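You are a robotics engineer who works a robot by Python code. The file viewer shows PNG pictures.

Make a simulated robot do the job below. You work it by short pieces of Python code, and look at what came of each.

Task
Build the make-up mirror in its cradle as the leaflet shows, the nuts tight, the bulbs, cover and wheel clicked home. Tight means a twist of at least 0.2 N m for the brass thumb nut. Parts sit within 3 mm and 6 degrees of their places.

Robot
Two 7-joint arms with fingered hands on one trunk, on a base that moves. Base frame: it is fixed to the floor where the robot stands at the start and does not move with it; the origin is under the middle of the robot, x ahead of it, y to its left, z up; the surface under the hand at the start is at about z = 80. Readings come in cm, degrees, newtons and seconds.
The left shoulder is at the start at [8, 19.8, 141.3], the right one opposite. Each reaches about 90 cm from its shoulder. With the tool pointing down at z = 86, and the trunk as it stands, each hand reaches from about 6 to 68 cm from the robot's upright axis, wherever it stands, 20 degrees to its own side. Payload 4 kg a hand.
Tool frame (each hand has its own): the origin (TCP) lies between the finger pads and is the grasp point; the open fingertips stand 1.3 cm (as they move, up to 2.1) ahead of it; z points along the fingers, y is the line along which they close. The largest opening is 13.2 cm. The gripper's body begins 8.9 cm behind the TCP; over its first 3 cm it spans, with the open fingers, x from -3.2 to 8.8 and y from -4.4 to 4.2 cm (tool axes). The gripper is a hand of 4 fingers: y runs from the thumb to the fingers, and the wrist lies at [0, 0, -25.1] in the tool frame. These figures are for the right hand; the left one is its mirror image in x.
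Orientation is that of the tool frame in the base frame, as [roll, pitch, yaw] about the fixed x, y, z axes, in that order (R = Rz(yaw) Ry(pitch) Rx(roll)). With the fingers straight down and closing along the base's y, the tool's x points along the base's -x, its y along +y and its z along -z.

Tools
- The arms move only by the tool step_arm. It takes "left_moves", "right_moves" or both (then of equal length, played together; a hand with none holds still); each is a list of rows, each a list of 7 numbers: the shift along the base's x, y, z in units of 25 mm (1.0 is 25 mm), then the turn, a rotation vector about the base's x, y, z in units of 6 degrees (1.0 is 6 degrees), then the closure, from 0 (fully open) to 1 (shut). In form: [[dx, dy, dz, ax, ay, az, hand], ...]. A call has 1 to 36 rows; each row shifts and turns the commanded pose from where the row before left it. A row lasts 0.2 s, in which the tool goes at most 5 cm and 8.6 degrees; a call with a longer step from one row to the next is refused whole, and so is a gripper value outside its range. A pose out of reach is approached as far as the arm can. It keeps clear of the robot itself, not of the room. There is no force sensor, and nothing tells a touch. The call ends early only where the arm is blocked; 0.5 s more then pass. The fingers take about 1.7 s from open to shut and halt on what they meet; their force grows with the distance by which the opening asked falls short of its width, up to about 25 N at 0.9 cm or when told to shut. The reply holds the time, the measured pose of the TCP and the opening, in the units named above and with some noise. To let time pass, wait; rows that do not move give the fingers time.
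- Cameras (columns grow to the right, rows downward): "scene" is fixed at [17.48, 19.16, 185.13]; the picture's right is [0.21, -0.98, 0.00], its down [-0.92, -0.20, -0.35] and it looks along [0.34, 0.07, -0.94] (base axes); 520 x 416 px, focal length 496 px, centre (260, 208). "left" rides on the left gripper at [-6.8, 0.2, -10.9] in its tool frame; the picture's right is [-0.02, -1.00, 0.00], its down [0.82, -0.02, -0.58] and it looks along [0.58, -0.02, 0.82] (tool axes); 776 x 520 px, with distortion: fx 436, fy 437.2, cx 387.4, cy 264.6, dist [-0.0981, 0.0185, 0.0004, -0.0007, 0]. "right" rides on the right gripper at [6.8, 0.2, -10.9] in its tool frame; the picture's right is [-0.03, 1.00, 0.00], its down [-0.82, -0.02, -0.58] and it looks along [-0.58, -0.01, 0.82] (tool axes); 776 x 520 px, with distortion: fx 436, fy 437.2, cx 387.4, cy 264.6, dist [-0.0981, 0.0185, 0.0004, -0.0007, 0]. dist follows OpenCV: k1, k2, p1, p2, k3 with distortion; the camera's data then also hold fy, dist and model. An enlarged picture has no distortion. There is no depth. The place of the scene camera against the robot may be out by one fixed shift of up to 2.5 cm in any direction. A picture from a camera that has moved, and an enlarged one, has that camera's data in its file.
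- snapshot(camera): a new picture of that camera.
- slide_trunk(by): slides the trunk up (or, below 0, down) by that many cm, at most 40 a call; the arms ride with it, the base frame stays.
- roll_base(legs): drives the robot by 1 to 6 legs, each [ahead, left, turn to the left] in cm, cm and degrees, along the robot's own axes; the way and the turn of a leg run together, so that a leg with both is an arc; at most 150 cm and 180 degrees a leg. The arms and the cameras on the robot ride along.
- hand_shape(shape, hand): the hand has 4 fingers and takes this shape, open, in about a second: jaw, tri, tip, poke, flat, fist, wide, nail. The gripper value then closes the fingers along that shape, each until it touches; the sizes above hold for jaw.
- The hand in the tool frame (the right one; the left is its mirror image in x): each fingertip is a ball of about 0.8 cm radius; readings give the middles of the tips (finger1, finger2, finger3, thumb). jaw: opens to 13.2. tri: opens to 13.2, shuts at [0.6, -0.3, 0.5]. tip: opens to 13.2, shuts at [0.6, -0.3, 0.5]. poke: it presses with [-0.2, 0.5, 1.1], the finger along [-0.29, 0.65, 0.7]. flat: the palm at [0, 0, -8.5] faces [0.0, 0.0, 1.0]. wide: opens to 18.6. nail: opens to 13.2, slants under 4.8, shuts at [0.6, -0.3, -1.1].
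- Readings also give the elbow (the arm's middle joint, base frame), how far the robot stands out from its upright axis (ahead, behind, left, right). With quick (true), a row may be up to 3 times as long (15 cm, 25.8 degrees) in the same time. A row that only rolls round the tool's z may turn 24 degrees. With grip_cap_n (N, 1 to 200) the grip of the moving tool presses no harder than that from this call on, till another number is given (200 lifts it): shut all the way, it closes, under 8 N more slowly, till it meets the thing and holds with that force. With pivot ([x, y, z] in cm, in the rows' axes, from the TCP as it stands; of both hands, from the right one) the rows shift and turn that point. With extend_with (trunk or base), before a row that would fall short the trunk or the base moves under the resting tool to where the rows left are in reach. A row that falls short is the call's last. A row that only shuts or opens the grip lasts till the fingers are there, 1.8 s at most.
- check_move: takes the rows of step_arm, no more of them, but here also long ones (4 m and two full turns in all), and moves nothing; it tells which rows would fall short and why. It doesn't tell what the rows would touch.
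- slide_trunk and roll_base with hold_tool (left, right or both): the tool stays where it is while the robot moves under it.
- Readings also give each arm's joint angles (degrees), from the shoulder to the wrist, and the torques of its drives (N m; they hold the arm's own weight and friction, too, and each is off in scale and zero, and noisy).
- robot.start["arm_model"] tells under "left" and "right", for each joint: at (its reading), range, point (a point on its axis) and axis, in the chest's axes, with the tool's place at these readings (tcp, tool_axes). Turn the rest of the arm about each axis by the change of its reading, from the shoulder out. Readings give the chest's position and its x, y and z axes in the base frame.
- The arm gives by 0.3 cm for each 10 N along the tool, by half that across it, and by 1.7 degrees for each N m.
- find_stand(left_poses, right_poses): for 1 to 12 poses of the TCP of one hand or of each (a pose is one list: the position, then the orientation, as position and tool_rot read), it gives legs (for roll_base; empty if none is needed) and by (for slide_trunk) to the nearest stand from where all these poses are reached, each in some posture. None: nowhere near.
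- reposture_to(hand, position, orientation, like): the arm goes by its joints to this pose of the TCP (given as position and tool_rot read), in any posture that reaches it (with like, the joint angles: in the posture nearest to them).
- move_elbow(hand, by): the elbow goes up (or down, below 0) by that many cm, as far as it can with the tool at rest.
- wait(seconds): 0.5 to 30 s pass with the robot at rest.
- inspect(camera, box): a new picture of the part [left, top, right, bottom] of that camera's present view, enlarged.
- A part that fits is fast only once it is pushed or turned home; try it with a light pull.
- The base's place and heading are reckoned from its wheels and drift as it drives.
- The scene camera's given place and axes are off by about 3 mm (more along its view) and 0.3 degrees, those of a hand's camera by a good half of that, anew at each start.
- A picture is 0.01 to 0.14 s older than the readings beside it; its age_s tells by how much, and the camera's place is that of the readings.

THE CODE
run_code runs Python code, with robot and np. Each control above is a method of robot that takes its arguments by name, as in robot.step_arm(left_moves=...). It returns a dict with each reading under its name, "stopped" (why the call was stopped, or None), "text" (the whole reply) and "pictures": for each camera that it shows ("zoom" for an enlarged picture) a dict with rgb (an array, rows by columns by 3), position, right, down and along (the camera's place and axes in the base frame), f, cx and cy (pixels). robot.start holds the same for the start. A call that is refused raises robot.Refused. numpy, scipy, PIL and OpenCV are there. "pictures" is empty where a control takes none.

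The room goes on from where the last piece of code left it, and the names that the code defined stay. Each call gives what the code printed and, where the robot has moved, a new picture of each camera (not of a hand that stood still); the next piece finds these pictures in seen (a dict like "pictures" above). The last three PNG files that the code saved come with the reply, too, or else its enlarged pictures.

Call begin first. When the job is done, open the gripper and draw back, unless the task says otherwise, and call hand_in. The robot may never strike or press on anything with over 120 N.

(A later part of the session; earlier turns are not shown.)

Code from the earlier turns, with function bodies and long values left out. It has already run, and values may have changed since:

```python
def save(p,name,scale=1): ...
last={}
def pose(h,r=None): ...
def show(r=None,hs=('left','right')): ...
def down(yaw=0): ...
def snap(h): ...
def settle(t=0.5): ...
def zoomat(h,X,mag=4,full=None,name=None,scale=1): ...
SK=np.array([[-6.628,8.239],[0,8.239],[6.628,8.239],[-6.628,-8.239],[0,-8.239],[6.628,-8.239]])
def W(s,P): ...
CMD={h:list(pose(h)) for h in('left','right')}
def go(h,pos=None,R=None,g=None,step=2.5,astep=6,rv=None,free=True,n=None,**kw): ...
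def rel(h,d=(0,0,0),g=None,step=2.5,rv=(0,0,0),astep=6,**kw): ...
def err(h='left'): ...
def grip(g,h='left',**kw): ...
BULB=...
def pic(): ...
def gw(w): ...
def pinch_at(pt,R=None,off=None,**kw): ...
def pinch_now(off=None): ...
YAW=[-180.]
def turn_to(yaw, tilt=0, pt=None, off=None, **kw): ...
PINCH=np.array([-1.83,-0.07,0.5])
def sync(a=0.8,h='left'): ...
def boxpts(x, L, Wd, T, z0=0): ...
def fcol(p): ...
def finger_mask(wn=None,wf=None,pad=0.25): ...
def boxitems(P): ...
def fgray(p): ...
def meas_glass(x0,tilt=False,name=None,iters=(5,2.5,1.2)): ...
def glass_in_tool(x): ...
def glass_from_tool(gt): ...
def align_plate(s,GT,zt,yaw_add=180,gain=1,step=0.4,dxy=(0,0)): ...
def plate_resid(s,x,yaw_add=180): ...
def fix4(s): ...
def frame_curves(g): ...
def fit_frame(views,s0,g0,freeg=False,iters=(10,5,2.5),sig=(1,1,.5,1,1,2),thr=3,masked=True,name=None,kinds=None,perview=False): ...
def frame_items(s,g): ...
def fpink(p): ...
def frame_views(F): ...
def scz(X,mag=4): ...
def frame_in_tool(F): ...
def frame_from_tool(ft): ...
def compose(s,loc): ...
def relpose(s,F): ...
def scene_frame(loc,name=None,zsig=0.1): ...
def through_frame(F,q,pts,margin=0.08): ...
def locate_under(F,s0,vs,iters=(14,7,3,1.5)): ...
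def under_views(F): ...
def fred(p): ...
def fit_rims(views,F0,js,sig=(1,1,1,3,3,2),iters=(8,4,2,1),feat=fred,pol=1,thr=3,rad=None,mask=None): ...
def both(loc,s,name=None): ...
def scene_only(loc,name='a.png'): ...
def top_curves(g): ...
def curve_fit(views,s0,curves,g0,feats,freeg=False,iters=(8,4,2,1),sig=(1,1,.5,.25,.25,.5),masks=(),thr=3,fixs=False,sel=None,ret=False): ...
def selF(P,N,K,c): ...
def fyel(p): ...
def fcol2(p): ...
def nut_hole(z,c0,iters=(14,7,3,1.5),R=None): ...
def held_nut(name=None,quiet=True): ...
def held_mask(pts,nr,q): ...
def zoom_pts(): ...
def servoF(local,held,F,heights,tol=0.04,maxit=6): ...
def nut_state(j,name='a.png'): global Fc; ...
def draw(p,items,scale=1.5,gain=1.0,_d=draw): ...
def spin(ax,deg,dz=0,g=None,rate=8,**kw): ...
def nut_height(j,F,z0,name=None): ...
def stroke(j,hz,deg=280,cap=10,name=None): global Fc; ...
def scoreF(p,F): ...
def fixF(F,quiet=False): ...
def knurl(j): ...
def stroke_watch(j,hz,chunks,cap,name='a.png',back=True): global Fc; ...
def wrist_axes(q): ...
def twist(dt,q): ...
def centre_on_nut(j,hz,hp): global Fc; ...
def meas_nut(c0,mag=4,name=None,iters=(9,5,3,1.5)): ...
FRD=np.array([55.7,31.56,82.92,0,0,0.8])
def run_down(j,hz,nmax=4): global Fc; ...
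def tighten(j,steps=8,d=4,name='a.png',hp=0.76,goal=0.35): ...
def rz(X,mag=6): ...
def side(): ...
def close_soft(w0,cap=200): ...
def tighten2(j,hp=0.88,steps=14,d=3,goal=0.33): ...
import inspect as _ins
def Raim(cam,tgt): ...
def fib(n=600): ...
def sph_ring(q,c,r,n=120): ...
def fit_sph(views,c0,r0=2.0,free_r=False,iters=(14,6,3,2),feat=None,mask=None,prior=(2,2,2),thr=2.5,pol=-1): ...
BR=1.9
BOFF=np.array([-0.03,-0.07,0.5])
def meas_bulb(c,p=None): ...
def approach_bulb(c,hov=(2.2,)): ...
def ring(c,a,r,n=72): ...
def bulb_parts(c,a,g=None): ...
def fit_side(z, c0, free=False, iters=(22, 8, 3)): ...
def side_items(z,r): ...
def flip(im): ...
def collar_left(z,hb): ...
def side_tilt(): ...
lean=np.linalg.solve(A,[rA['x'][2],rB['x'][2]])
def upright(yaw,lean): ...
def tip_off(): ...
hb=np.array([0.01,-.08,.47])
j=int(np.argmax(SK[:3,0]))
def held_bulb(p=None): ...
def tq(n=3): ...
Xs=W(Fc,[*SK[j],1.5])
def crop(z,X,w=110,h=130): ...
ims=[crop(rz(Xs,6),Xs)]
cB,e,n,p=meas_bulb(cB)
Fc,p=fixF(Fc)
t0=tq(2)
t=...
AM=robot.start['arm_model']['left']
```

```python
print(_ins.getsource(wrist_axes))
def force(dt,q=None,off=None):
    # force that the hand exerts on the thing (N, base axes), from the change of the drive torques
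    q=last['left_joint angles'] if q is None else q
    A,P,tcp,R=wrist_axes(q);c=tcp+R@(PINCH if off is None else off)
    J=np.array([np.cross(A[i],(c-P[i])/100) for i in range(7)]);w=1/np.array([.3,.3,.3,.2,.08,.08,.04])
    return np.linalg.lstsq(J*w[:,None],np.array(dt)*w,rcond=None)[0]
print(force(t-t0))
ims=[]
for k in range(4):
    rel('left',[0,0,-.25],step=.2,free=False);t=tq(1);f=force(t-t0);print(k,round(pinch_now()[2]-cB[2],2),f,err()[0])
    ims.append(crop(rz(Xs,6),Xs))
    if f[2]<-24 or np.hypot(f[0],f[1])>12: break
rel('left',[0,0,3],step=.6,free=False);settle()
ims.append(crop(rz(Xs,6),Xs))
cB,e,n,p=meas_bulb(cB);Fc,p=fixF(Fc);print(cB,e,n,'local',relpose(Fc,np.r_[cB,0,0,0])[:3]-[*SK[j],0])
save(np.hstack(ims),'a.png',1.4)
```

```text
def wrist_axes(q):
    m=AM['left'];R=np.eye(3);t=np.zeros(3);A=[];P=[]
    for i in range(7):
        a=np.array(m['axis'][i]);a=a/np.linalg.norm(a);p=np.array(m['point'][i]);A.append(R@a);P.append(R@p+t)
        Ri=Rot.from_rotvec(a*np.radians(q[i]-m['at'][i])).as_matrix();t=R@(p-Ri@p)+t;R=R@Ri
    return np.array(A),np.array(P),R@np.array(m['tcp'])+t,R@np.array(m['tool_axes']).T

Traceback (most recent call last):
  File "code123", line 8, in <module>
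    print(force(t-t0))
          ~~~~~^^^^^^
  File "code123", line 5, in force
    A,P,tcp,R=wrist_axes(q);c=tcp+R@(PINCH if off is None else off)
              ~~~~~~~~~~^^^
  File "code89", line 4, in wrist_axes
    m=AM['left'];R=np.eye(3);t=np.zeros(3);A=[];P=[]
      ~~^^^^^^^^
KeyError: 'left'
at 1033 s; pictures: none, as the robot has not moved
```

```python
AM=robot.start['arm_model']
print(force(t-t0))
ims=[]
for k in range(4):
    rel('left',[0,0,-.25],step=.2,free=False);t=tq(1);f=force(t-t0);print(k,round(pinch_now()[2]-cB[2],2),f,err()[0])
    ims.append(crop(rz(Xs,6),Xs))
    if abs(f[2])>24 or np.hypot(f[0],f[1])>12: break
rel('left',[0,0,3],step=.6,free=False);settle()
ims.append(crop(rz(Xs,6),Xs))
cB,e,n,p=meas_bulb(cB);Fc,p=fixF(Fc);print(cB,e,n,'local',relpose(Fc,np.r_[cB,0,0,0])[:3]-[*SK[j],0])
save(np.hstack(ims),'a.png',1.4)
```

```text
[  5.31  -0.73 -13.84]
0 1.45 [  6.07  -0.73 -16.67] [ 0.08 -0.    1.3 ]
1 1.2 [  7.33  -0.24 -21.71] [ 0.09 -0.    1.53]
2 0.95 [  7.52   0.8  -24.3 ] [0.11 0.02 1.76]
frame [55.54 31.42 82.71 -0.27 -0.19  0.51] guess [55.73 31.5  82.7 ] 0.18 333 [0, 4, 5, 11, 12, 13, 14, 16, 17] 30.5
[62.17 39.84 85.58] 0.003 73 local [0.09 0.11 2.89]
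at 1038 s; pictures: scene, left, a.png
```

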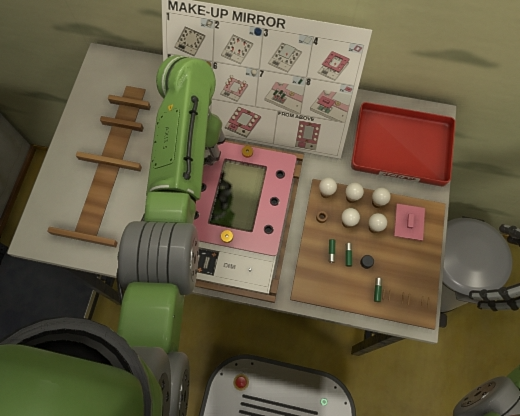

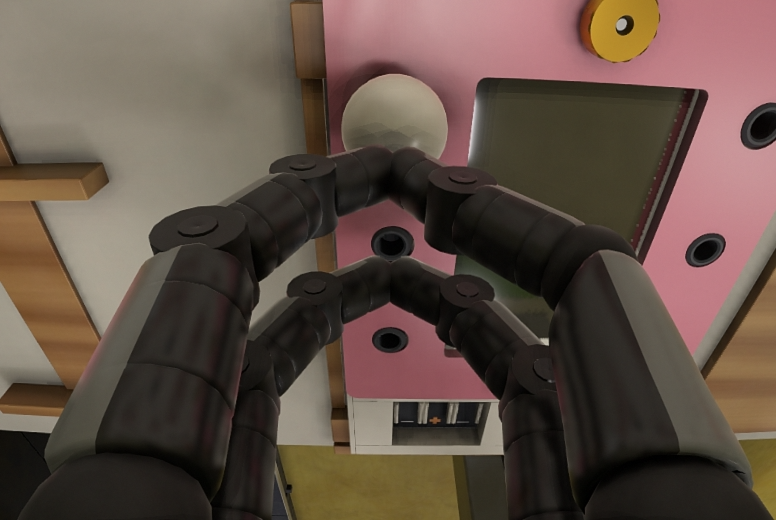

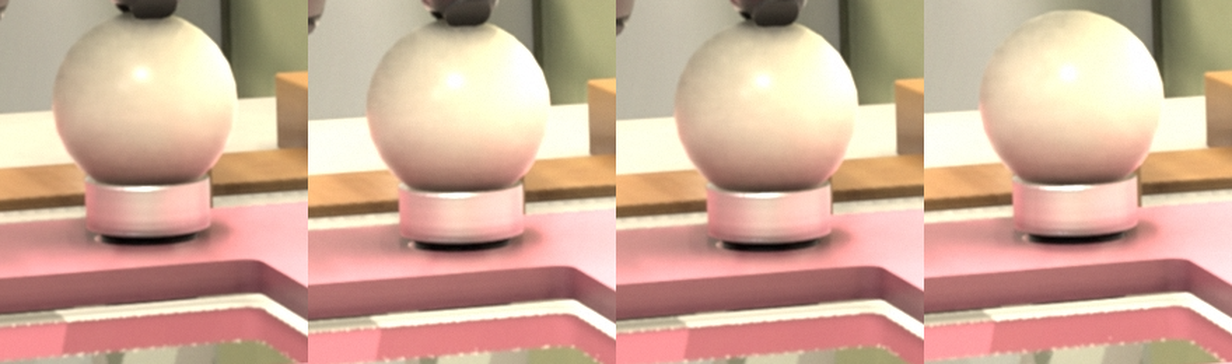

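```python
def pull_test(cB,Xs,n=4,fmax=4.5):
    grip(gw(3.7));pinch_at(cB+[0,0,4],off=BOFF,step=1);settle()
    cB,p=approach_bulb(cB,hov=(1.5,))
    grip(gw(1.5),grip_cap_n=8);settle(1.0);t0=tq(2);ims=[crop(rz(Xs,6),Xs)];h0=held_bulb()[0]
    for k in range(n):
        rel('left',[0,0,.2],step=.2,free=False);t=tq(1);f=force(t-t0,off=BOFF);print(' pull',k,f,err()[0],held_bulb()[0]-h0,last['left_grip_width'])
        if f[2]>fmax: break
    ims.append(crop(rz(Xs,6),Xs))
    return cB,ims,k
cB,ims,k=pull_test(cB,Xs)
save(np.hstack(ims),'a.png',2)
```

```text
hover 1.5 [62.19 39.84 85.58] 0.007 120
 at [62.15 39.82 85.47] 0.007 114 resid [-0.04 -0.01 -0.11]
 pull 0 [-0.17  0.39  3.48] [0.05 0.   0.06] [-0.01 -0.01  0.04] 1.98
 pull 1 [0.35 0.43 4.3 ] [ 0.05  0.03 -0.04] [ 0.   -0.02  0.06] 1.97
 pull 2 [ 0.93 -0.32  3.78] [-0.09  0.03  0.13] [ 0.   -0.01  0.05] 1.97
 pull 3 [ 1.05 -0.54  3.34] [ 0.03 -0.03  0.05] [ 0.01 -0.01  0.06] 1.96
at 1052 s; pictures: scene, left, a.png
```

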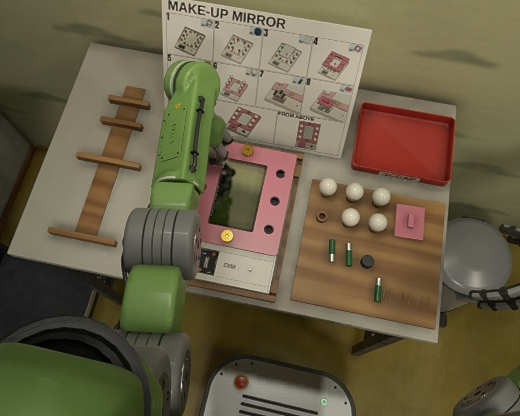

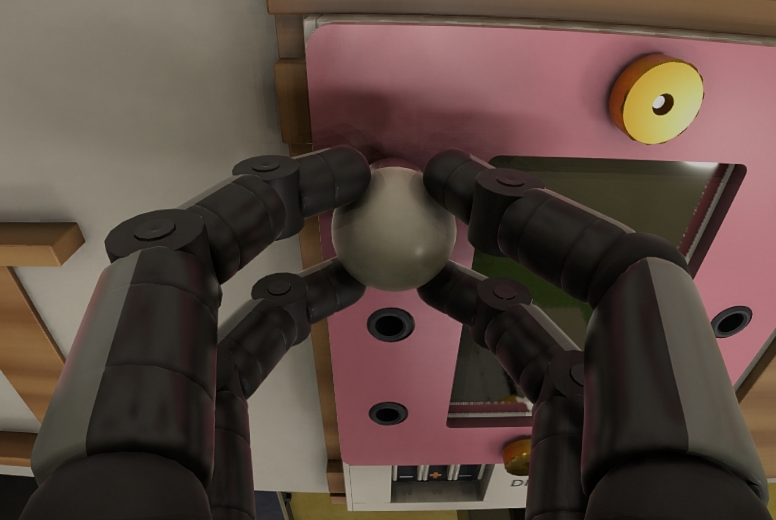

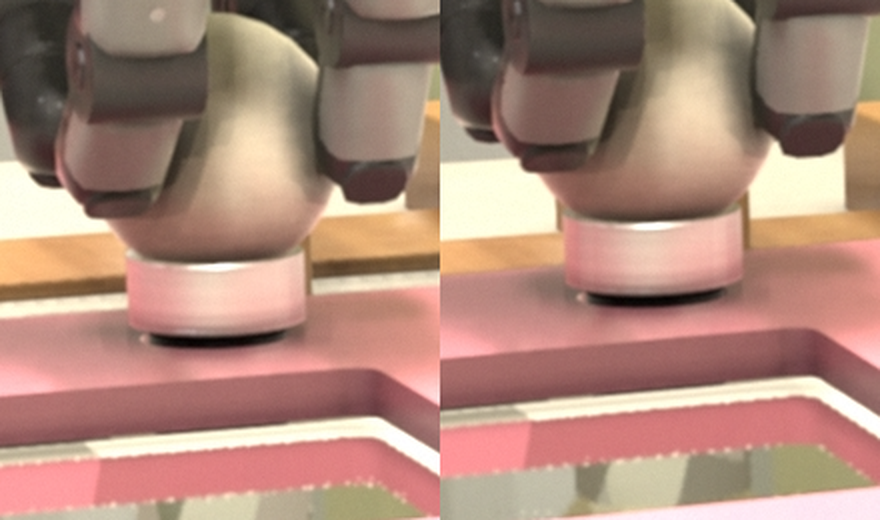

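```python
rel('left',[0,0,-.85],step=.15,free=False);settle(.7)
grip(gw(3.7));settle(.8);rel('left',[0,0,4.5],step=.8);settle()
ims.append(crop(rz(Xs,6),Xs))
cB,e,n,p=meas_bulb(cB);Fc,p=fixF(Fc);print(cB,e,n,'local',relpose(Fc,np.r_[cB,0,0,0])[:3]-[*SK[j],0],'reading frame',Fc[:3]+err()[0])
save(np.hstack(ims),'a.png',1.6)
```

```text
frame [55.49 31.54 82.6  -0.19 -0.23  0.47] guess [55.6  31.61 82.59] 0.15 362 [0, 5, 11, 12, 13, 14, 15, 16, 17] 27.3
[62.14 39.95 85.47] 0.004 120 local [0.11 0.11 2.87] reading frame [55.59 31.49 82.93]
at 1059 s; pictures: scene, left, a.png
```

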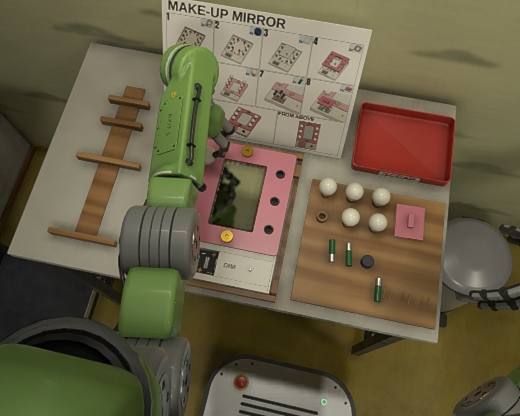

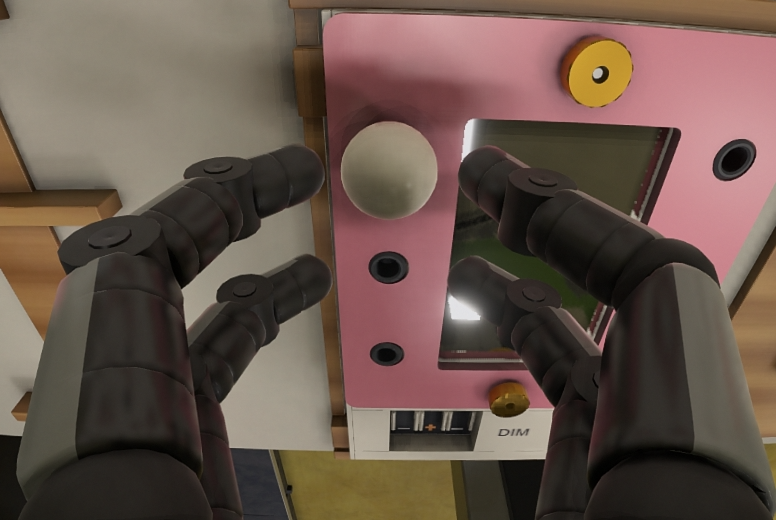

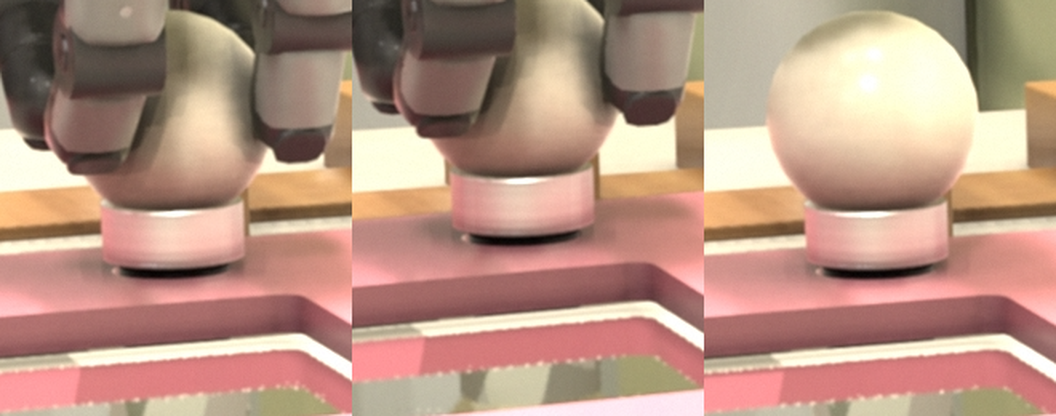

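```python
SOFF=np.array([.05,.03])
def pick_bulb(k,yaw=0):
    global hb,lean
    c=BULB[k]+[.17,.1,0];c[2]=84.9
    p0=pinch_now(BOFF);pinch_at([p0[0],p0[1],max(p0[2],92)],off=BOFF);grip(gw(3.7))
    turn_to(yaw,0,[c[0],c[1],92],off=BOFF);pinch_at(c+[0,0,4],off=BOFF,step=1.5);settle()
    c,e,n,p=meas_bulb(c);assert e<.02 and n>50,(c,e,n)
    c,p=approach_bulb(c,hov=(1.5,));assert np.linalg.norm(c-pinch_now(BOFF))<.22
    grip(gw(2.7),grip_cap_n=8);settle(.5);grip(gw(1.4));settle(1.0)
    rel('left',[0,0,2.4],step=.5);rel('left',[0,0,6.2],step=1.2);pinch_at([54.8,12.6,93.5],off=BOFF);settle(.6)
    hb,e,n=held_bulb();print('held',hb,e,n,last['left_grip_width']);assert np.abs(hb-BOFF).max()<.3
    hb=(hb+BOFF)/2
    out=[]
    for y in(yaw,yaw-90):
        if y!=YAW[0]: turn_to(y,0,off=hb);settle(.6)
        r,z=side_tilt();Rr=pose('left')[1];out.append(((r['s']@Rr)[:2],r['x'][2]-r['s']@Rr[:,2],draw(z,side_items(z,r),1.)));print(' side',np.round(r['x'][:3],3),r['e'],r['n'])
    lean=np.linalg.solve(np.array([o[0] for o in out]),[o[1] for o in out]);print('lean deg',np.degrees(lean))
    return np.hstack([flip(o[2])[60:460,238:538] for o in out])
def hover_bulb(j,yaw=0):
    global Fc,Xs
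    Ft=FRD.copy();Ft[:3]-=err()[0];sk=SK[j]+SOFF
    turn_to(yaw,0,W(Ft,[*sk,6.6]),off=tip_off())
    pinch_at(W(Ft,[*sk,3]),upright(yaw,lean),off=tip_off(),step=1.2);settle(.6);show(hs=('left',))
    Fc,p=fixF(Ft)
    Fc,off=servoF(sk,tip_off,Fc,(1.3,.6),tol=.06);print(held_bulb())
    Xs=W(Fc,[*SK[j],1.5]);return crop(rz(Xs,6),Xs,150,200)
a=pick_bulb(3);j=1;b=hover_bulb(j);save(np.hstack([a,b]),'a.png',1.4)
```

```text
hover 1.5 [60.85 12.52 84.78] 0.005 117
 at [60.74 12.51 84.64] 0.007 115 resid [-0.11 -0.02 -0.14]
 at [60.66 12.51 84.69] 0.006 113 resid [-0.1   0.    0.03]
 at [60.67 12.56 84.71] 0.006 115 resid [-0.    0.04  0.02]
held [ 0.08 -0.07  0.5 ] 0.008 34 1.76
 side [-0.29  0.28 -0.01] 0.35 [(0, 18), (1, 43), (2, 56)]
 side [-0.17  0.06 -0.03] 0.64 [(0, 4), (1, 22), (2, 45)]
lean deg [ 0.71 -1.24]
left [55.61, 39.67, 90.3] [178.7, 0.5, 180.0] w 1.77 q [10.3, -12.2, 78.7, 26.2, 35.4, -112.0, 116.4]
t 1086.7 stopped None
frame [55.57 31.43 82.67 -0.12 -0.14  0.5 ] guess [55.69 31.62 82.53] 0.17 240 [1, 3, 4, 11, 12, 13, 15, 16, 17] 30.7
 h 1.3 resid [0.12 0.02 0.04]
 h 0.6 resid [-0.02 -0.04  0.1 ]
(array([-0.28,  0.02,  0.02]), 0.005, 28)
at 1090 s; pictures: scene, left, a.png
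```

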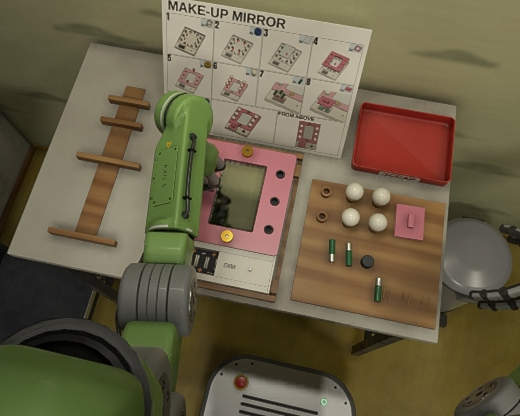

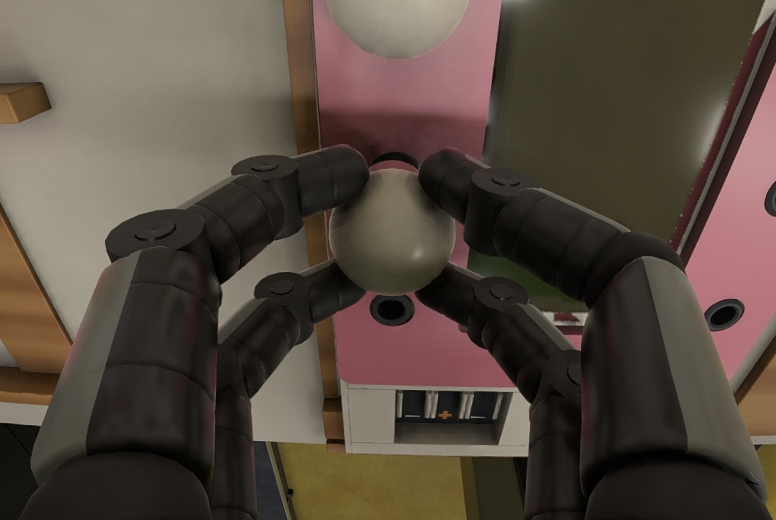

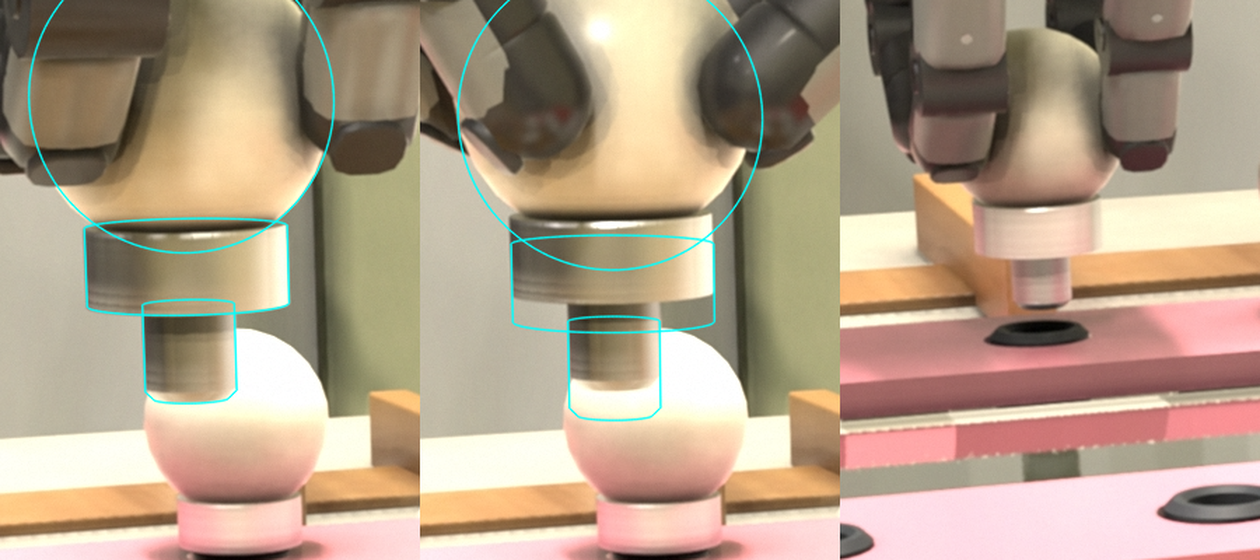

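```python
def held_bulb(p=None):
    p=p or pic();fm=finger_mask(pad=.1)
    x,e,n=fit_sph([p],pinch_now(BOFF),r0=BR,mask=lambda uv,nr,q:fm(uv,nr,q)&(nr[:,1]>-.6),iters=(4,2.5,2),prior=(.15,.15,.15))
    return (x[:3]-CMD['left'][0])@CMD['left'][1],e,n
def side_tilt():
    P,R=pose('left');c=P+R@hb;z=rz(c-[0,0,2],6)
    rs=[fit_side(z,c+[0,0,dz],iters=(18,7,3)) for dz in(0,.3,-.2)]
    return max(rs,key=lambda r:sum(n for j,n in r['n'])/(r['e']+.3)),z
def insert_bulb(j,dx=0,dy=0):
    global ims
    if dx or dy: rel('left',[dx,dy,0],step=.2)
    t0=tq(2);ims=[]
    for k in range(9):
        rel('left',[0,0,-.3],step=.2,free=False);t=tq(1);f=force(t-t0,off=tip_off());h=relpose(Fc,np.r_[pinch_now(tip_off()),0,0,0])[2]
        print(' in',k,round(h,2),f,err()[0])
        if k==1: ims.append(crop(rz(Xs,6),Xs))
        if f[2]<-3.5: break
    ims.append(crop(rz(Xs,6),Xs))
    return h
FARP=np.array([1.8,-.07,.5])
def press_bulb(j,off=PINCH,fmax=20):
    global Fc,cB
    rel('left',[0,0,.25],step=.3,free=False);grip(gw(3.7));settle(.7)
    rel('left',[0,0,4.2],step=.8,free=False);go('left',None,down(YAW[0]),free=False);settle();sync()
    Fc,p=fixF(Fc,True);cB,e,n,p=meas_bulb(W(Fc,[*SK[j],2.87]),p);loc=relpose(Fc,np.r_[cB,0,0,0])[:3]-[*SK[j],0];print('standing',loc,e,n)
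    assert np.hypot(loc[0],loc[1])<.35 and loc[2]<3.3
    grip(gw(0.1),grip_cap_n=200);settle(.5);pinch_at(cB+[0,0,3.0],off=off,step=1,free=False);settle();t0=tq(2)
    rel('left',[0,0,-.6],step=.2,free=False)
    for k in range(8):
        rel('left',[0,0,-.3],step=.2,free=False);t=tq(1);f=force(t-t0,off=off);print(' press',k,round(pinch_now(off)[2]-cB[2],2),f)
        if f[2]<-fmax or np.hypot(f[0],f[1])>12: break
    ims.append(crop(rz(Xs,6),Xs))
    pinch_at(cB+[0,0,4],off=off,step=.6,free=False);settle()
def test_bulb(j):
    global Fc,cB
    grip(gw(3.7));pinch_at(cB+[0,0,4],off=BOFF,step=1);settle()
    cB,p=approach_bulb(cB,hov=(1.5,))
    grip(gw(1.6),grip_cap_n=8);settle(1.0);t0=tq(2);a=crop(rz(Xs,6),Xs)
    rel('left',[0,0,.35],step=.15,free=False);t=tq(2);print(' pull',force(t-t0,off=BOFF));b=crop(rz(Xs,6),Xs);ims.extend([a,b])
    rel('left',[0,0,-.4],step=.15,free=False);settle();grip(gw(3.7));settle(.7);rel('left',[0,0,4.5],step=.8,free=False);settle();sync()
    Fc,p=fixF(Fc,True);cB,e,n,p=meas_bulb(W(Fc,[*SK[j],2.87]),p);print('final',relpose(Fc,np.r_[cB,0,0,0])[:3]-[*SK[j],0],e,n,'frame',Fc[:3]+err()[0],Fc[3:])
h=insert_bulb(j,dx=-.07)
if h<-.9: press_bulb(j);test_bulb(j)
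save(np.hstack(ims),'a.png',1.4)
```

```text
in 0 0.2 [-0.03 -0.04  0.08] [-0.03  0.06  0.29]
 in 1 -0.1 [ 0.06  0.04 -0.2 ] [ 0.03 -0.09  0.03]
 in 2 -0.4 [1.33 0.33 0.1 ] [ 0.01 -0.01  0.21]
 in 3 -0.7 [0.57 0.5  0.02] [-0.03 -0.04  0.4 ]
 in 4 -1.0 [ 0.34 -0.13  0.33] [ 0.06 -0.08  0.23]
 in 5 -1.3 [ 0.71  0.47 -2.46] [-0.04 -0.02  0.23]
 in 6 -1.6 [ 1.29 -0.54 -6.35] [-0.05 -0.11  0.56]
standing [0.08 0.1  2.88] 0.005 119
 press 0 2.1 [ 2.63 -1.04 -6.49]
 press 1 1.8 [ 2.9  -1.43 -9.96]
 press 2 1.5 [  3.72  -1.53 -14.73]
 press 3 1.2 [  4.65  -0.04 -19.45]
 press 4 0.9 [  4.28  -0.51 -24.47]
 hover 1.5 [55.61 39.73 85.61] 0.005 113
 at [55.66 39.69 85.73] 0.005 108 resid [ 0.05 -0.05  0.12]
 at [55.7  39.7  85.69] 0.006 115 resid [ 0.05  0.01 -0.03]
 pull [1.28 0.8  4.04]
final [0.08 0.1  2.9 ] 0.005 120 frame [55.67 31.46 82.87] [-0.09  0.05  0.44]
at 1138 s; pictures: scene, left, a.png
```

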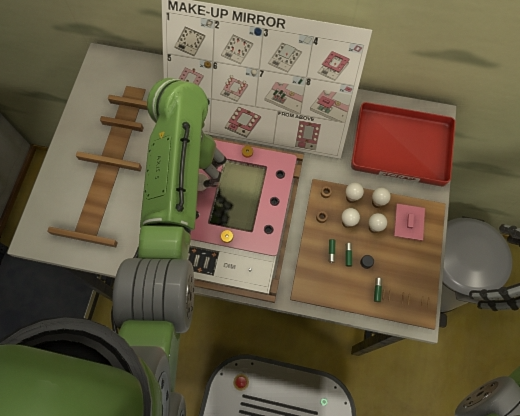

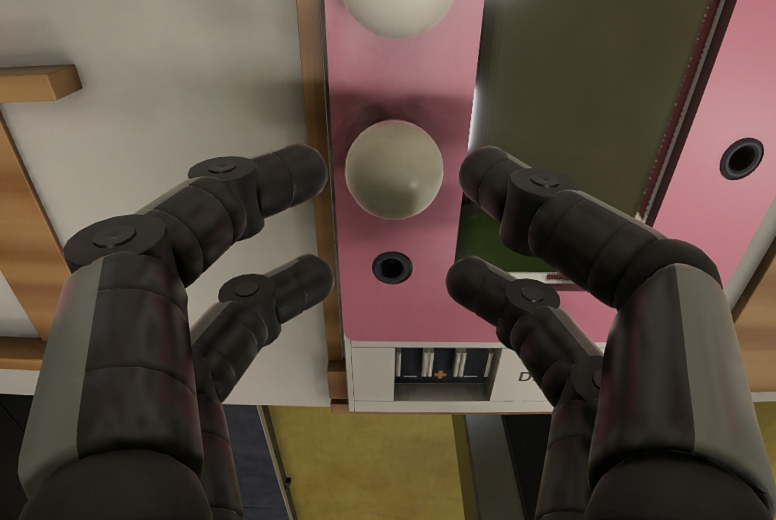

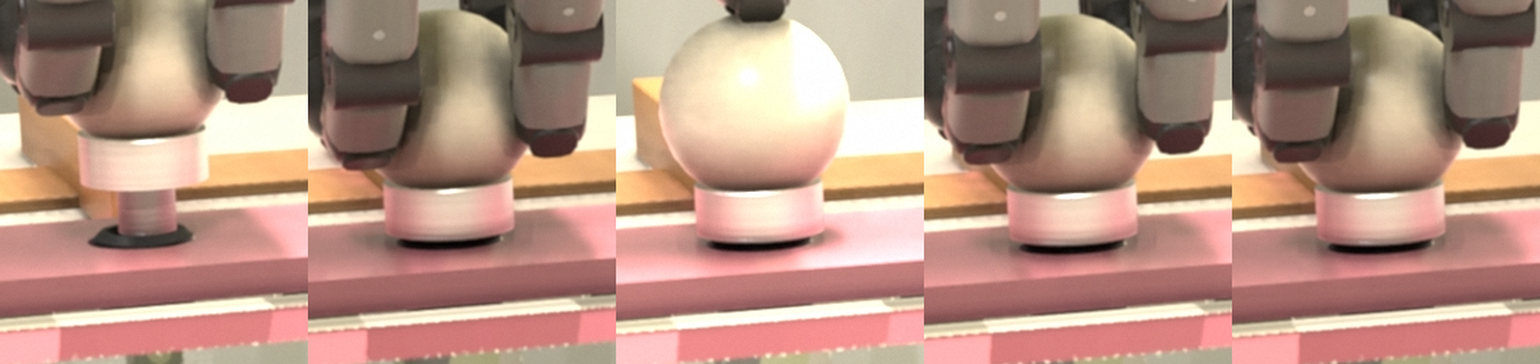

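```python
def test_bulb(j,up=.6):
    global Fc,cB
    grip(gw(3.7));pinch_at(cB+[0,0,4],off=BOFF,step=1);settle()
    cB,p=approach_bulb(cB,hov=(1.5,))
    grip(gw(1.6),grip_cap_n=8);settle(1.0);t0=tq(2);pr=snap('right');pr['cam']='right';za=zoomat('right',Xs,6,pr)
    rel('left',[0,0,up],step=.15,free=False);t=tq(2);print(' pull',force(t-t0,off=BOFF));zb=zoomat('right',Xs,6,pr)
    ims.extend([crop(za,Xs),crop(dict(za,rgb=zb['rgb']),Xs)])
    rel('left',[0,0,-up-.05],step=.15,free=False);settle();grip(gw(3.7));settle(.7);rel('left',[0,0,4.5],step=.8,free=False);settle();sync()
    Fc,p=fixF(Fc,True);cB,e,n,p=meas_bulb(W(Fc,[*SK[j],2.87]),p);print('final',relpose(Fc,np.r_[cB,0,0,0])[:3]-[*SK[j],0],e,n,'frame',Fc[:3]+err()[0],Fc[3:])
ims=[];test_bulb(j);save(np.hstack(ims),'b.png',1.6)
a=pick_bulb(1);j=0;b=hover_bulb(j);save(np.hstack([a,b]),'a.png',1.4)
```

```text
hover 1.5 [55.64 39.79 85.66] 0.005 113
 at [55.67 39.86 85.6 ] 0.006 120 resid [ 0.04  0.07 -0.07]
 at [55.63 39.85 85.6 ] 0.006 112 resid [-0.03  0.   -0.01]
 pull [0.18 1.44 5.16]
final [0.08 0.1  2.9 ] 0.005 120 frame [55.54 31.37 82.94] [-0.05  0.11  0.46]
 hover 1.5 [54.88  6.77 84.9 ] 0.004 118
 at [54.82  6.8  84.8 ] 0.004 114 resid [-0.06  0.03 -0.1 ]
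 at [54.79  6.83 84.89] 0.005 112 resid [-0.04  0.04  0.07]
held [ 0.06 -0.04  0.46] 0.007 17 1.78
 side [-0.11  0.14 -0.  ] 0.34 [(0, 16), (1, 42), (2, 52)]
 side [-0.02  0.23 -0.01] 0.63 [(0, 49), (1, 42), (2, 51)]
lean deg [ 0.5  -0.22]
left [49.0, 39.88, 90.28] [179.7, 0.7, -180.0] w 1.75 q [12.9, -30.9, 82.6, 45.5, 40.2, -118.9, 117.5]
t 1181.9 stopped None
frame [55.62 31.54 82.89  0.1   0.25  0.51] guess [55.71 31.64 82.79] 0.2 249 [0, 3, 11, 12, 13, 15, 16, 17] 32.8
 h 1.3 resid [-0.1   0.04 -0.04]
 h 0.6 resid [-0.01 -0.02  0.02]
(array([-0.06, -0.01,  0.26]), 0.003, 30)
at 1185 s; pictures: scene, left, b.png, a.png
```

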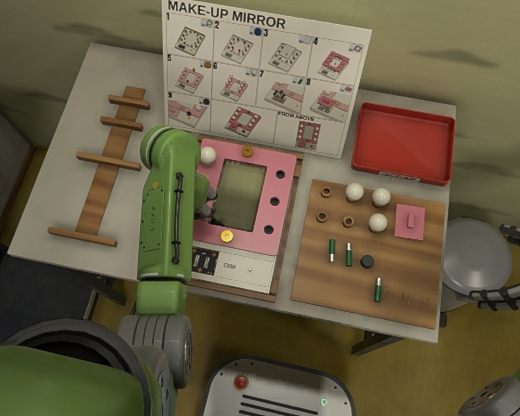

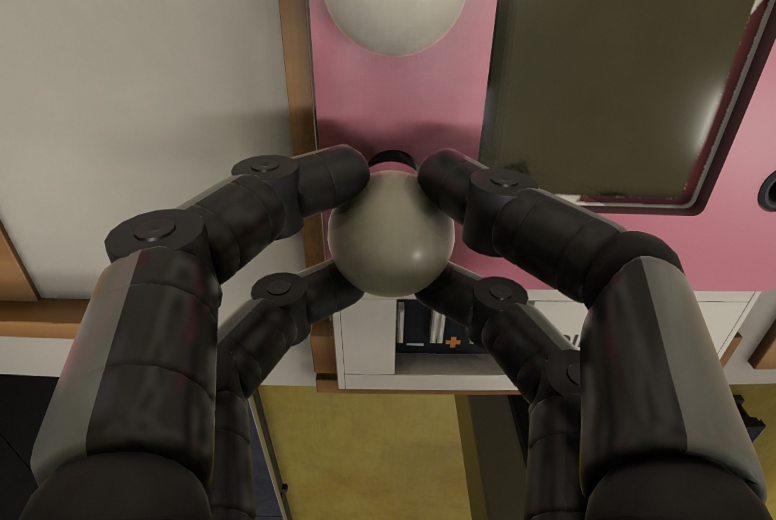

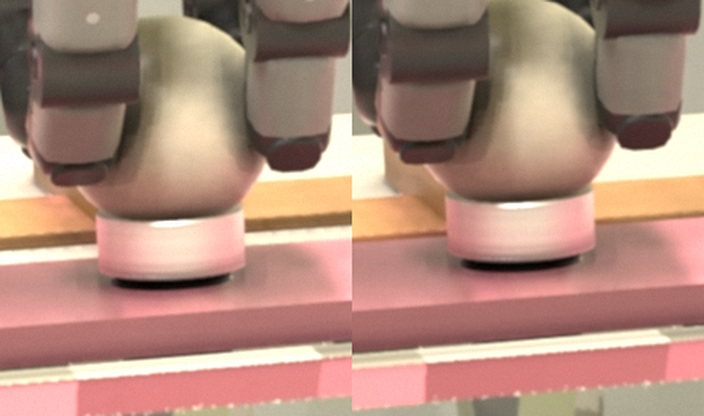

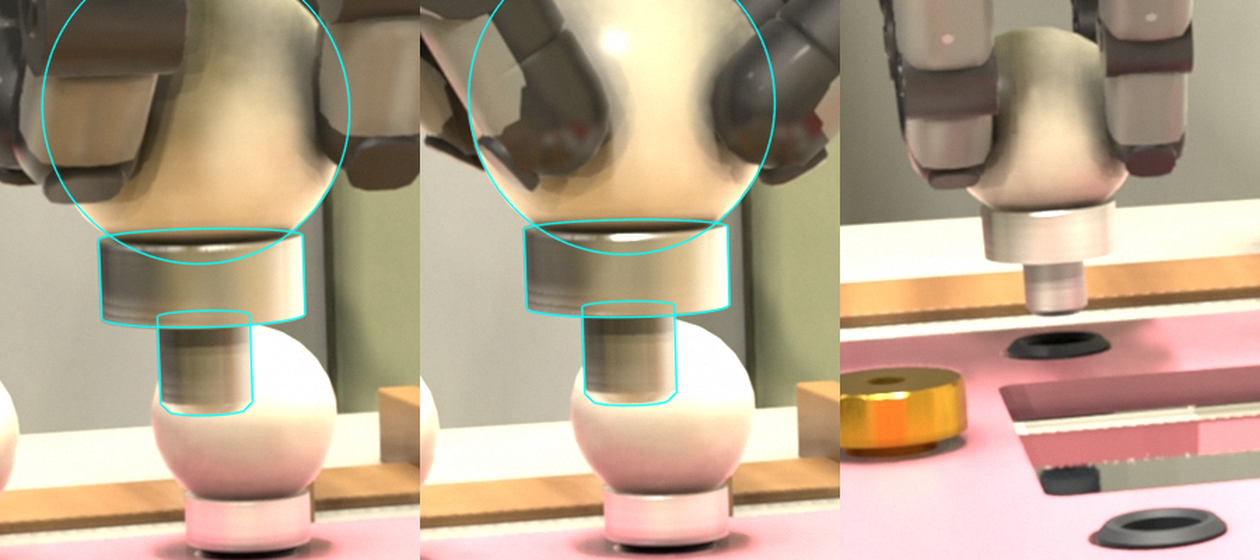

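```python
h=insert_bulb(j)
assert h<-.9
press_bulb(j,off=FARP);test_bulb(j)
save(np.hstack(ims),'b.png',1.4)
a=pick_bulb(4);j=5;b=hover_bulb(j);save(np.hstack([a,b]),'a.png',1.4)
```

```text
in 0 0.28 [-0.23 -0.15  0.25] [-0.   -0.15  0.08]
 in 1 -0.02 [-0.19 -0.1  -0.18] [-0.05 -0.09  0.15]
 in 2 -0.32 [ 0.09  0.12 -0.31] [ 0.08 -0.01 -0.03]
 in 3 -0.62 [-0.31 -0.23  0.16] [ 0.01 -0.    0.07]
 in 4 -0.92 [ 0.05  0.08 -0.65] [-0.04 -0.05  0.03]
 in 5 -1.22 [-0.18  0.15 -1.79] [-0.03 -0.08  0.09]
 in 6 -1.52 [-0.78  0.08 -1.77] [-0.08 -0.13  0.14]
 in 7 -1.82 [-1.13  0.13 -2.34] [-0.   -0.04  0.29]
 in 8 -2.12 [-0.06 -0.09  0.07] [-0.07 -0.2   0.17]
standing [0.06 0.12 2.86] 0.004 119
 press 0 2.1 [-0.69 -0.32 -5.99]
 press 1 1.8 [  0.41  -0.12 -11.76]
 press 2 1.5 [  0.95   0.04 -16.11]
 press 3 1.2 [  1.74   0.03 -21.18]
 hover 1.5 [49.05 39.78 85.77] 0.004 120
 at [49.12 39.79 85.73] 0.005 118 resid [ 0.08  0.01 -0.04]
 at [49.19 39.8  85.7 ] 0.005 118 resid [ 0.08  0.01 -0.04]
 at [49.18 39.74 85.7 ] 0.006 113 resid [ 0.01 -0.05  0.  ]
 pull [-1.07 -0.89 -2.46]
final [0.17 0.1  2.88] 0.004 120 frame [55.54 31.4  83.  ] [ 0.17 -0.01  0.59]
 hover 1.5 [60.77  6.65 84.89] 0.005 120
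 at [60.92  6.75 84.89] 0.006 115 resid [0.15 0.1  0.  ]
 at [60.86  6.81 84.89] 0.007 117 resid [-0.03  0.08 -0.01]
 at [60.87  6.71 84.89] 0.007 108 resid [-0.   -0.09 -0.  ]
 at [60.85  6.75 84.97] 0.006 112 resid [-0.02  0.03  0.08]
held [ 0.01 -0.11  0.43] 0.008 16 1.68
 side [-0.14 -0.2  -0.02] 0.36 [(0, 16), (1, 43), (2, 51)]
 side [ 0.07 -0.   -0.  ] 0.58 [(0, 43), (1, 42), (2, 49)]
lean deg [1.03 0.3 ]
left [62.47, 23.75, 90.07] [-179.7, 1.1, -179.9] w 1.62 q [-8.4, 9.6, 64.4, 15.8, 34.4, -107.5, 132.9]
t 1263.9 stopped None
frame [55.58 31.4  83.03 -0.09  0.01  0.47] guess [55.82 31.44 83.04] 0.12 279 [2, 3, 5, 11, 12, 13, 14, 15, 16, 17] 21.9
 h 1.3 resid [-0.04 -0.05 -0.02]
 h 0.6 resid [ 0.01  0.01 -0.05]
(array([ 0.05, -0.03,  0.33]), 0.005, 22)
at 1267 s; pictures: scene, left, b.png, a.png
```

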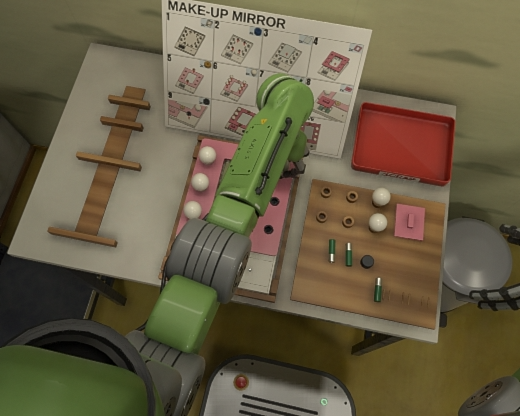

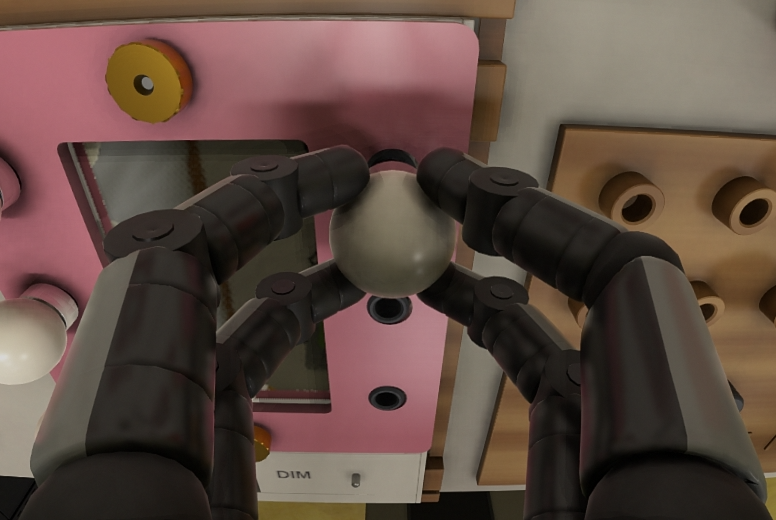

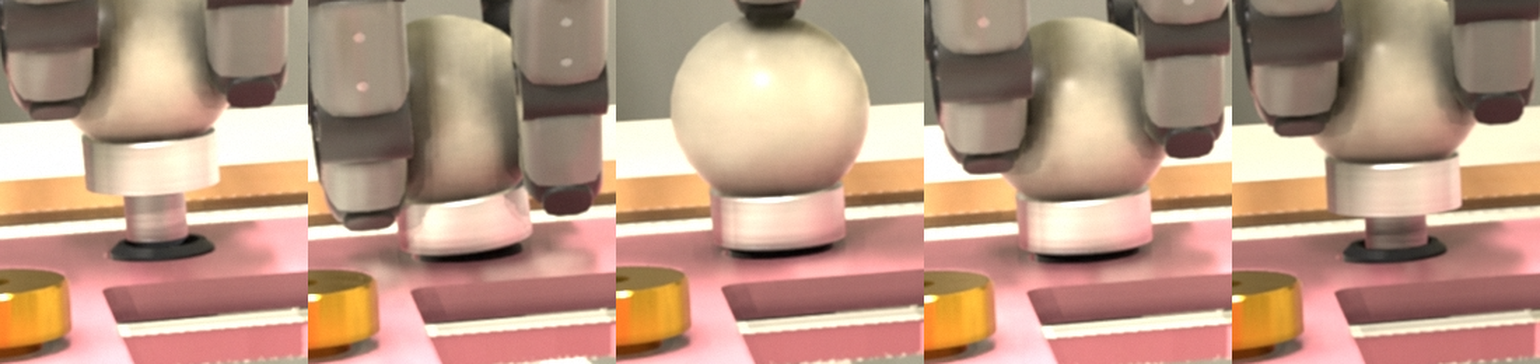

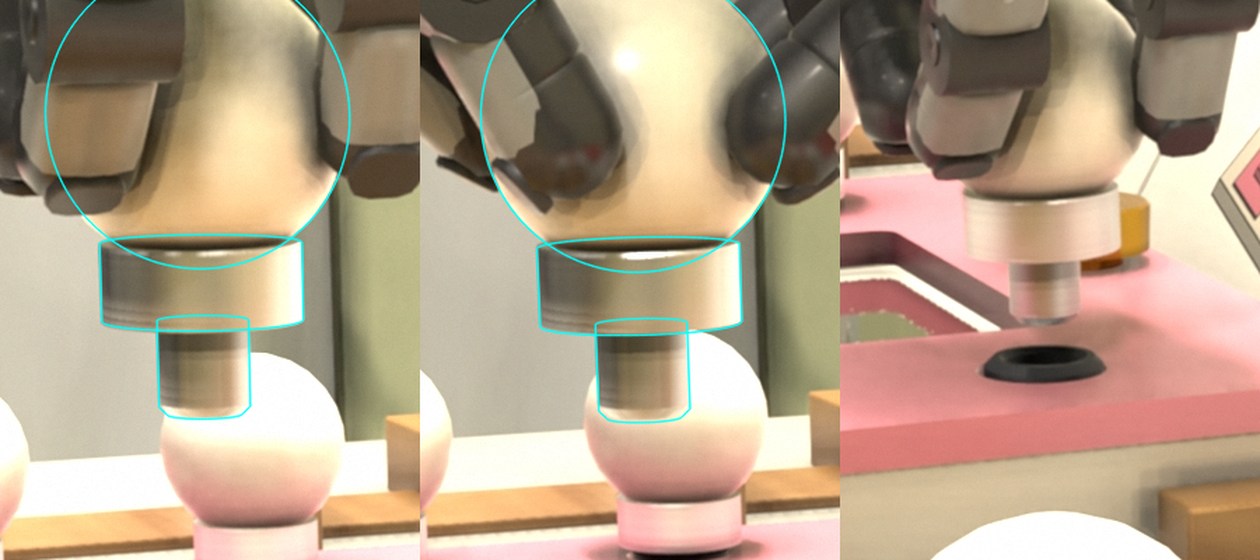

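```python
def insert_bulb(j,dx=0,dy=0):
    global ims
    if dx or dy: rel('left',[dx,dy,0],step=.2)
    t0=tq(2);ims=[]
    for k in range(9):
        rel('left',[0,0,-.3],step=.2,free=False);t=tq(1);f=force(t-t0,off=tip_off());h=relpose(Fc,np.r_[pinch_now(tip_off()),0,0,0])[2]
        print(' in',k,round(h,2),f,err()[0])
        if k==1: ims.append(crop(rz(Xs,6),Xs))
        if f[2]<-3.5 or h<-1.1: break
    ims.append(crop(rz(Xs,6),Xs))
    return h
def press_only(j,off=PINCH,fmax=29):
    global Fc,cB
    Fc,p=fixF(Fc,True);cB,e,n,p=meas_bulb(W(Fc,[*SK[j],2.87]),p);loc=relpose(Fc,np.r_[cB,0,0,0])[:3]-[*SK[j],0];print('standing',loc,e,n)
    assert np.hypot(loc[0],loc[1])<.4 and loc[2]<3.3
    grip(gw(0.1),grip_cap_n=200);settle(.5);pinch_at(cB+[0,0,3.0],off=off,step=1,free=False);settle();t0=tq(2)
    rel('left',[0,0,-.9],step=.2,free=False)
    for k in range(9):
        rel('left',[0,0,-.3],step=.2,free=False);t=tq(1);f=force(t-t0,off=off);print(' press',k,round(pinch_now(off)[2]-cB[2],2),f)
        if f[2]<-fmax or np.hypot(f[0],f[1])>12: break
    ims.append(crop(rz(Xs,6),Xs))
    pinch_at(cB+[0,0,4],off=off,step=.6,free=False);settle()
def press_bulb(j,off=PINCH,fmax=29):
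    rel('left',[0,0,.15],step=.3,free=False);grip(gw(3.7));settle(.7)
    rel('left',[0,0,4.2],step=.8,free=False);go('left',None,down(YAW[0]),free=False);settle();sync()
    press_only(j,off,fmax)
h=insert_bulb(j)
assert h<-.9
press_bulb(j);test_bulb(j)
save(np.hstack(ims),'b.png',1.4)
j=0;ims=[];rel('left',[0,0,3]);pinch_at(W(Fc,[*SK[j],10]),off=BOFF);pinch_at(W(Fc,[*SK[j],7.3]),off=BOFF);settle();Xs=W(Fc,[*SK[j],1.5])
ims.append(crop(rz(Xs,6),Xs));press_only(j,FARP);test_bulb(j);save(np.hstack(ims),'a.png',1.4)
```

```text
in 0 0.35 [-0.05 -0.07  0.17] [-0.04  0.23  0.02]
 in 1 0.05 [ 0.06 -0.05  0.33] [0.04 0.18 0.13]
 in 2 -0.25 [ 0.16 -0.04 -0.05] [ 0.08  0.14 -0.19]
 in 3 -0.55 [ 0.12 -0.01  0.06] [ 0.05  0.17 -0.22]
 in 4 -0.85 [-0.11  0.04 -0.37] [ 0.05  0.15 -0.11]
 in 5 -1.15 [-0.17 -0.05 -1.59] [-0.04  0.14 -0.03]
standing [0.1  0.14 2.86] 0.005 120
 press 0 1.8 [  2.24   0.3  -11.55]
 press 1 1.5 [  3.54   0.14 -16.82]
 press 2 1.2 [  4.74  -0.34 -21.96]
 press 3 0.9 [  6.93  -0.19 -26.32]
 press 4 0.6 [  6.83  -0.92 -30.  ]
 hover 1.5 [62.3  23.51 85.83] 0.007 120
 at [62.36 23.59 85.85] 0.006 119 resid [0.07 0.08 0.02]
 at [62.45 23.55 85.84] 0.006 115 resid [ 0.1  -0.02 -0.01]
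 at [62.43 23.61 85.8 ] 0.006 116 resid [-0.01  0.05 -0.04]
 pull [ 0.34 -0.46  5.08]
final [0.13 0.11 2.89] 0.005 117 frame [55.49 31.53 82.84] [-0.13 -0.05  0.58]
standing [0.14 0.09 2.85] 0.004 120
 press 0 1.8 [  3.32  -0.68 -11.23]
 press 1 1.5 [  2.04   0.25 -15.36]
 press 2 1.2 [  2.96   0.65 -19.76]
 press 3 0.9 [  3.28  -0.98 -24.29]
 press 4 0.6 [  2.41  -1.56 -26.21]
 press 5 0.3 [  4.02   0.83 -33.29]
 hover 1.5 [48.88 39.68 85.75] 0.005 120
 at [48.94 39.69 85.75] 0.005 120 resid [0.06 0.   0.  ]
 pull [ 1.   -0.09 -1.87]
final [0.12 0.11 2.9 ] 0.004 120 frame [55.57 31.29 82.84] [-0.02  0.02  0.64]
at 1350 s; pictures: scene, left, b.png, a.png
```

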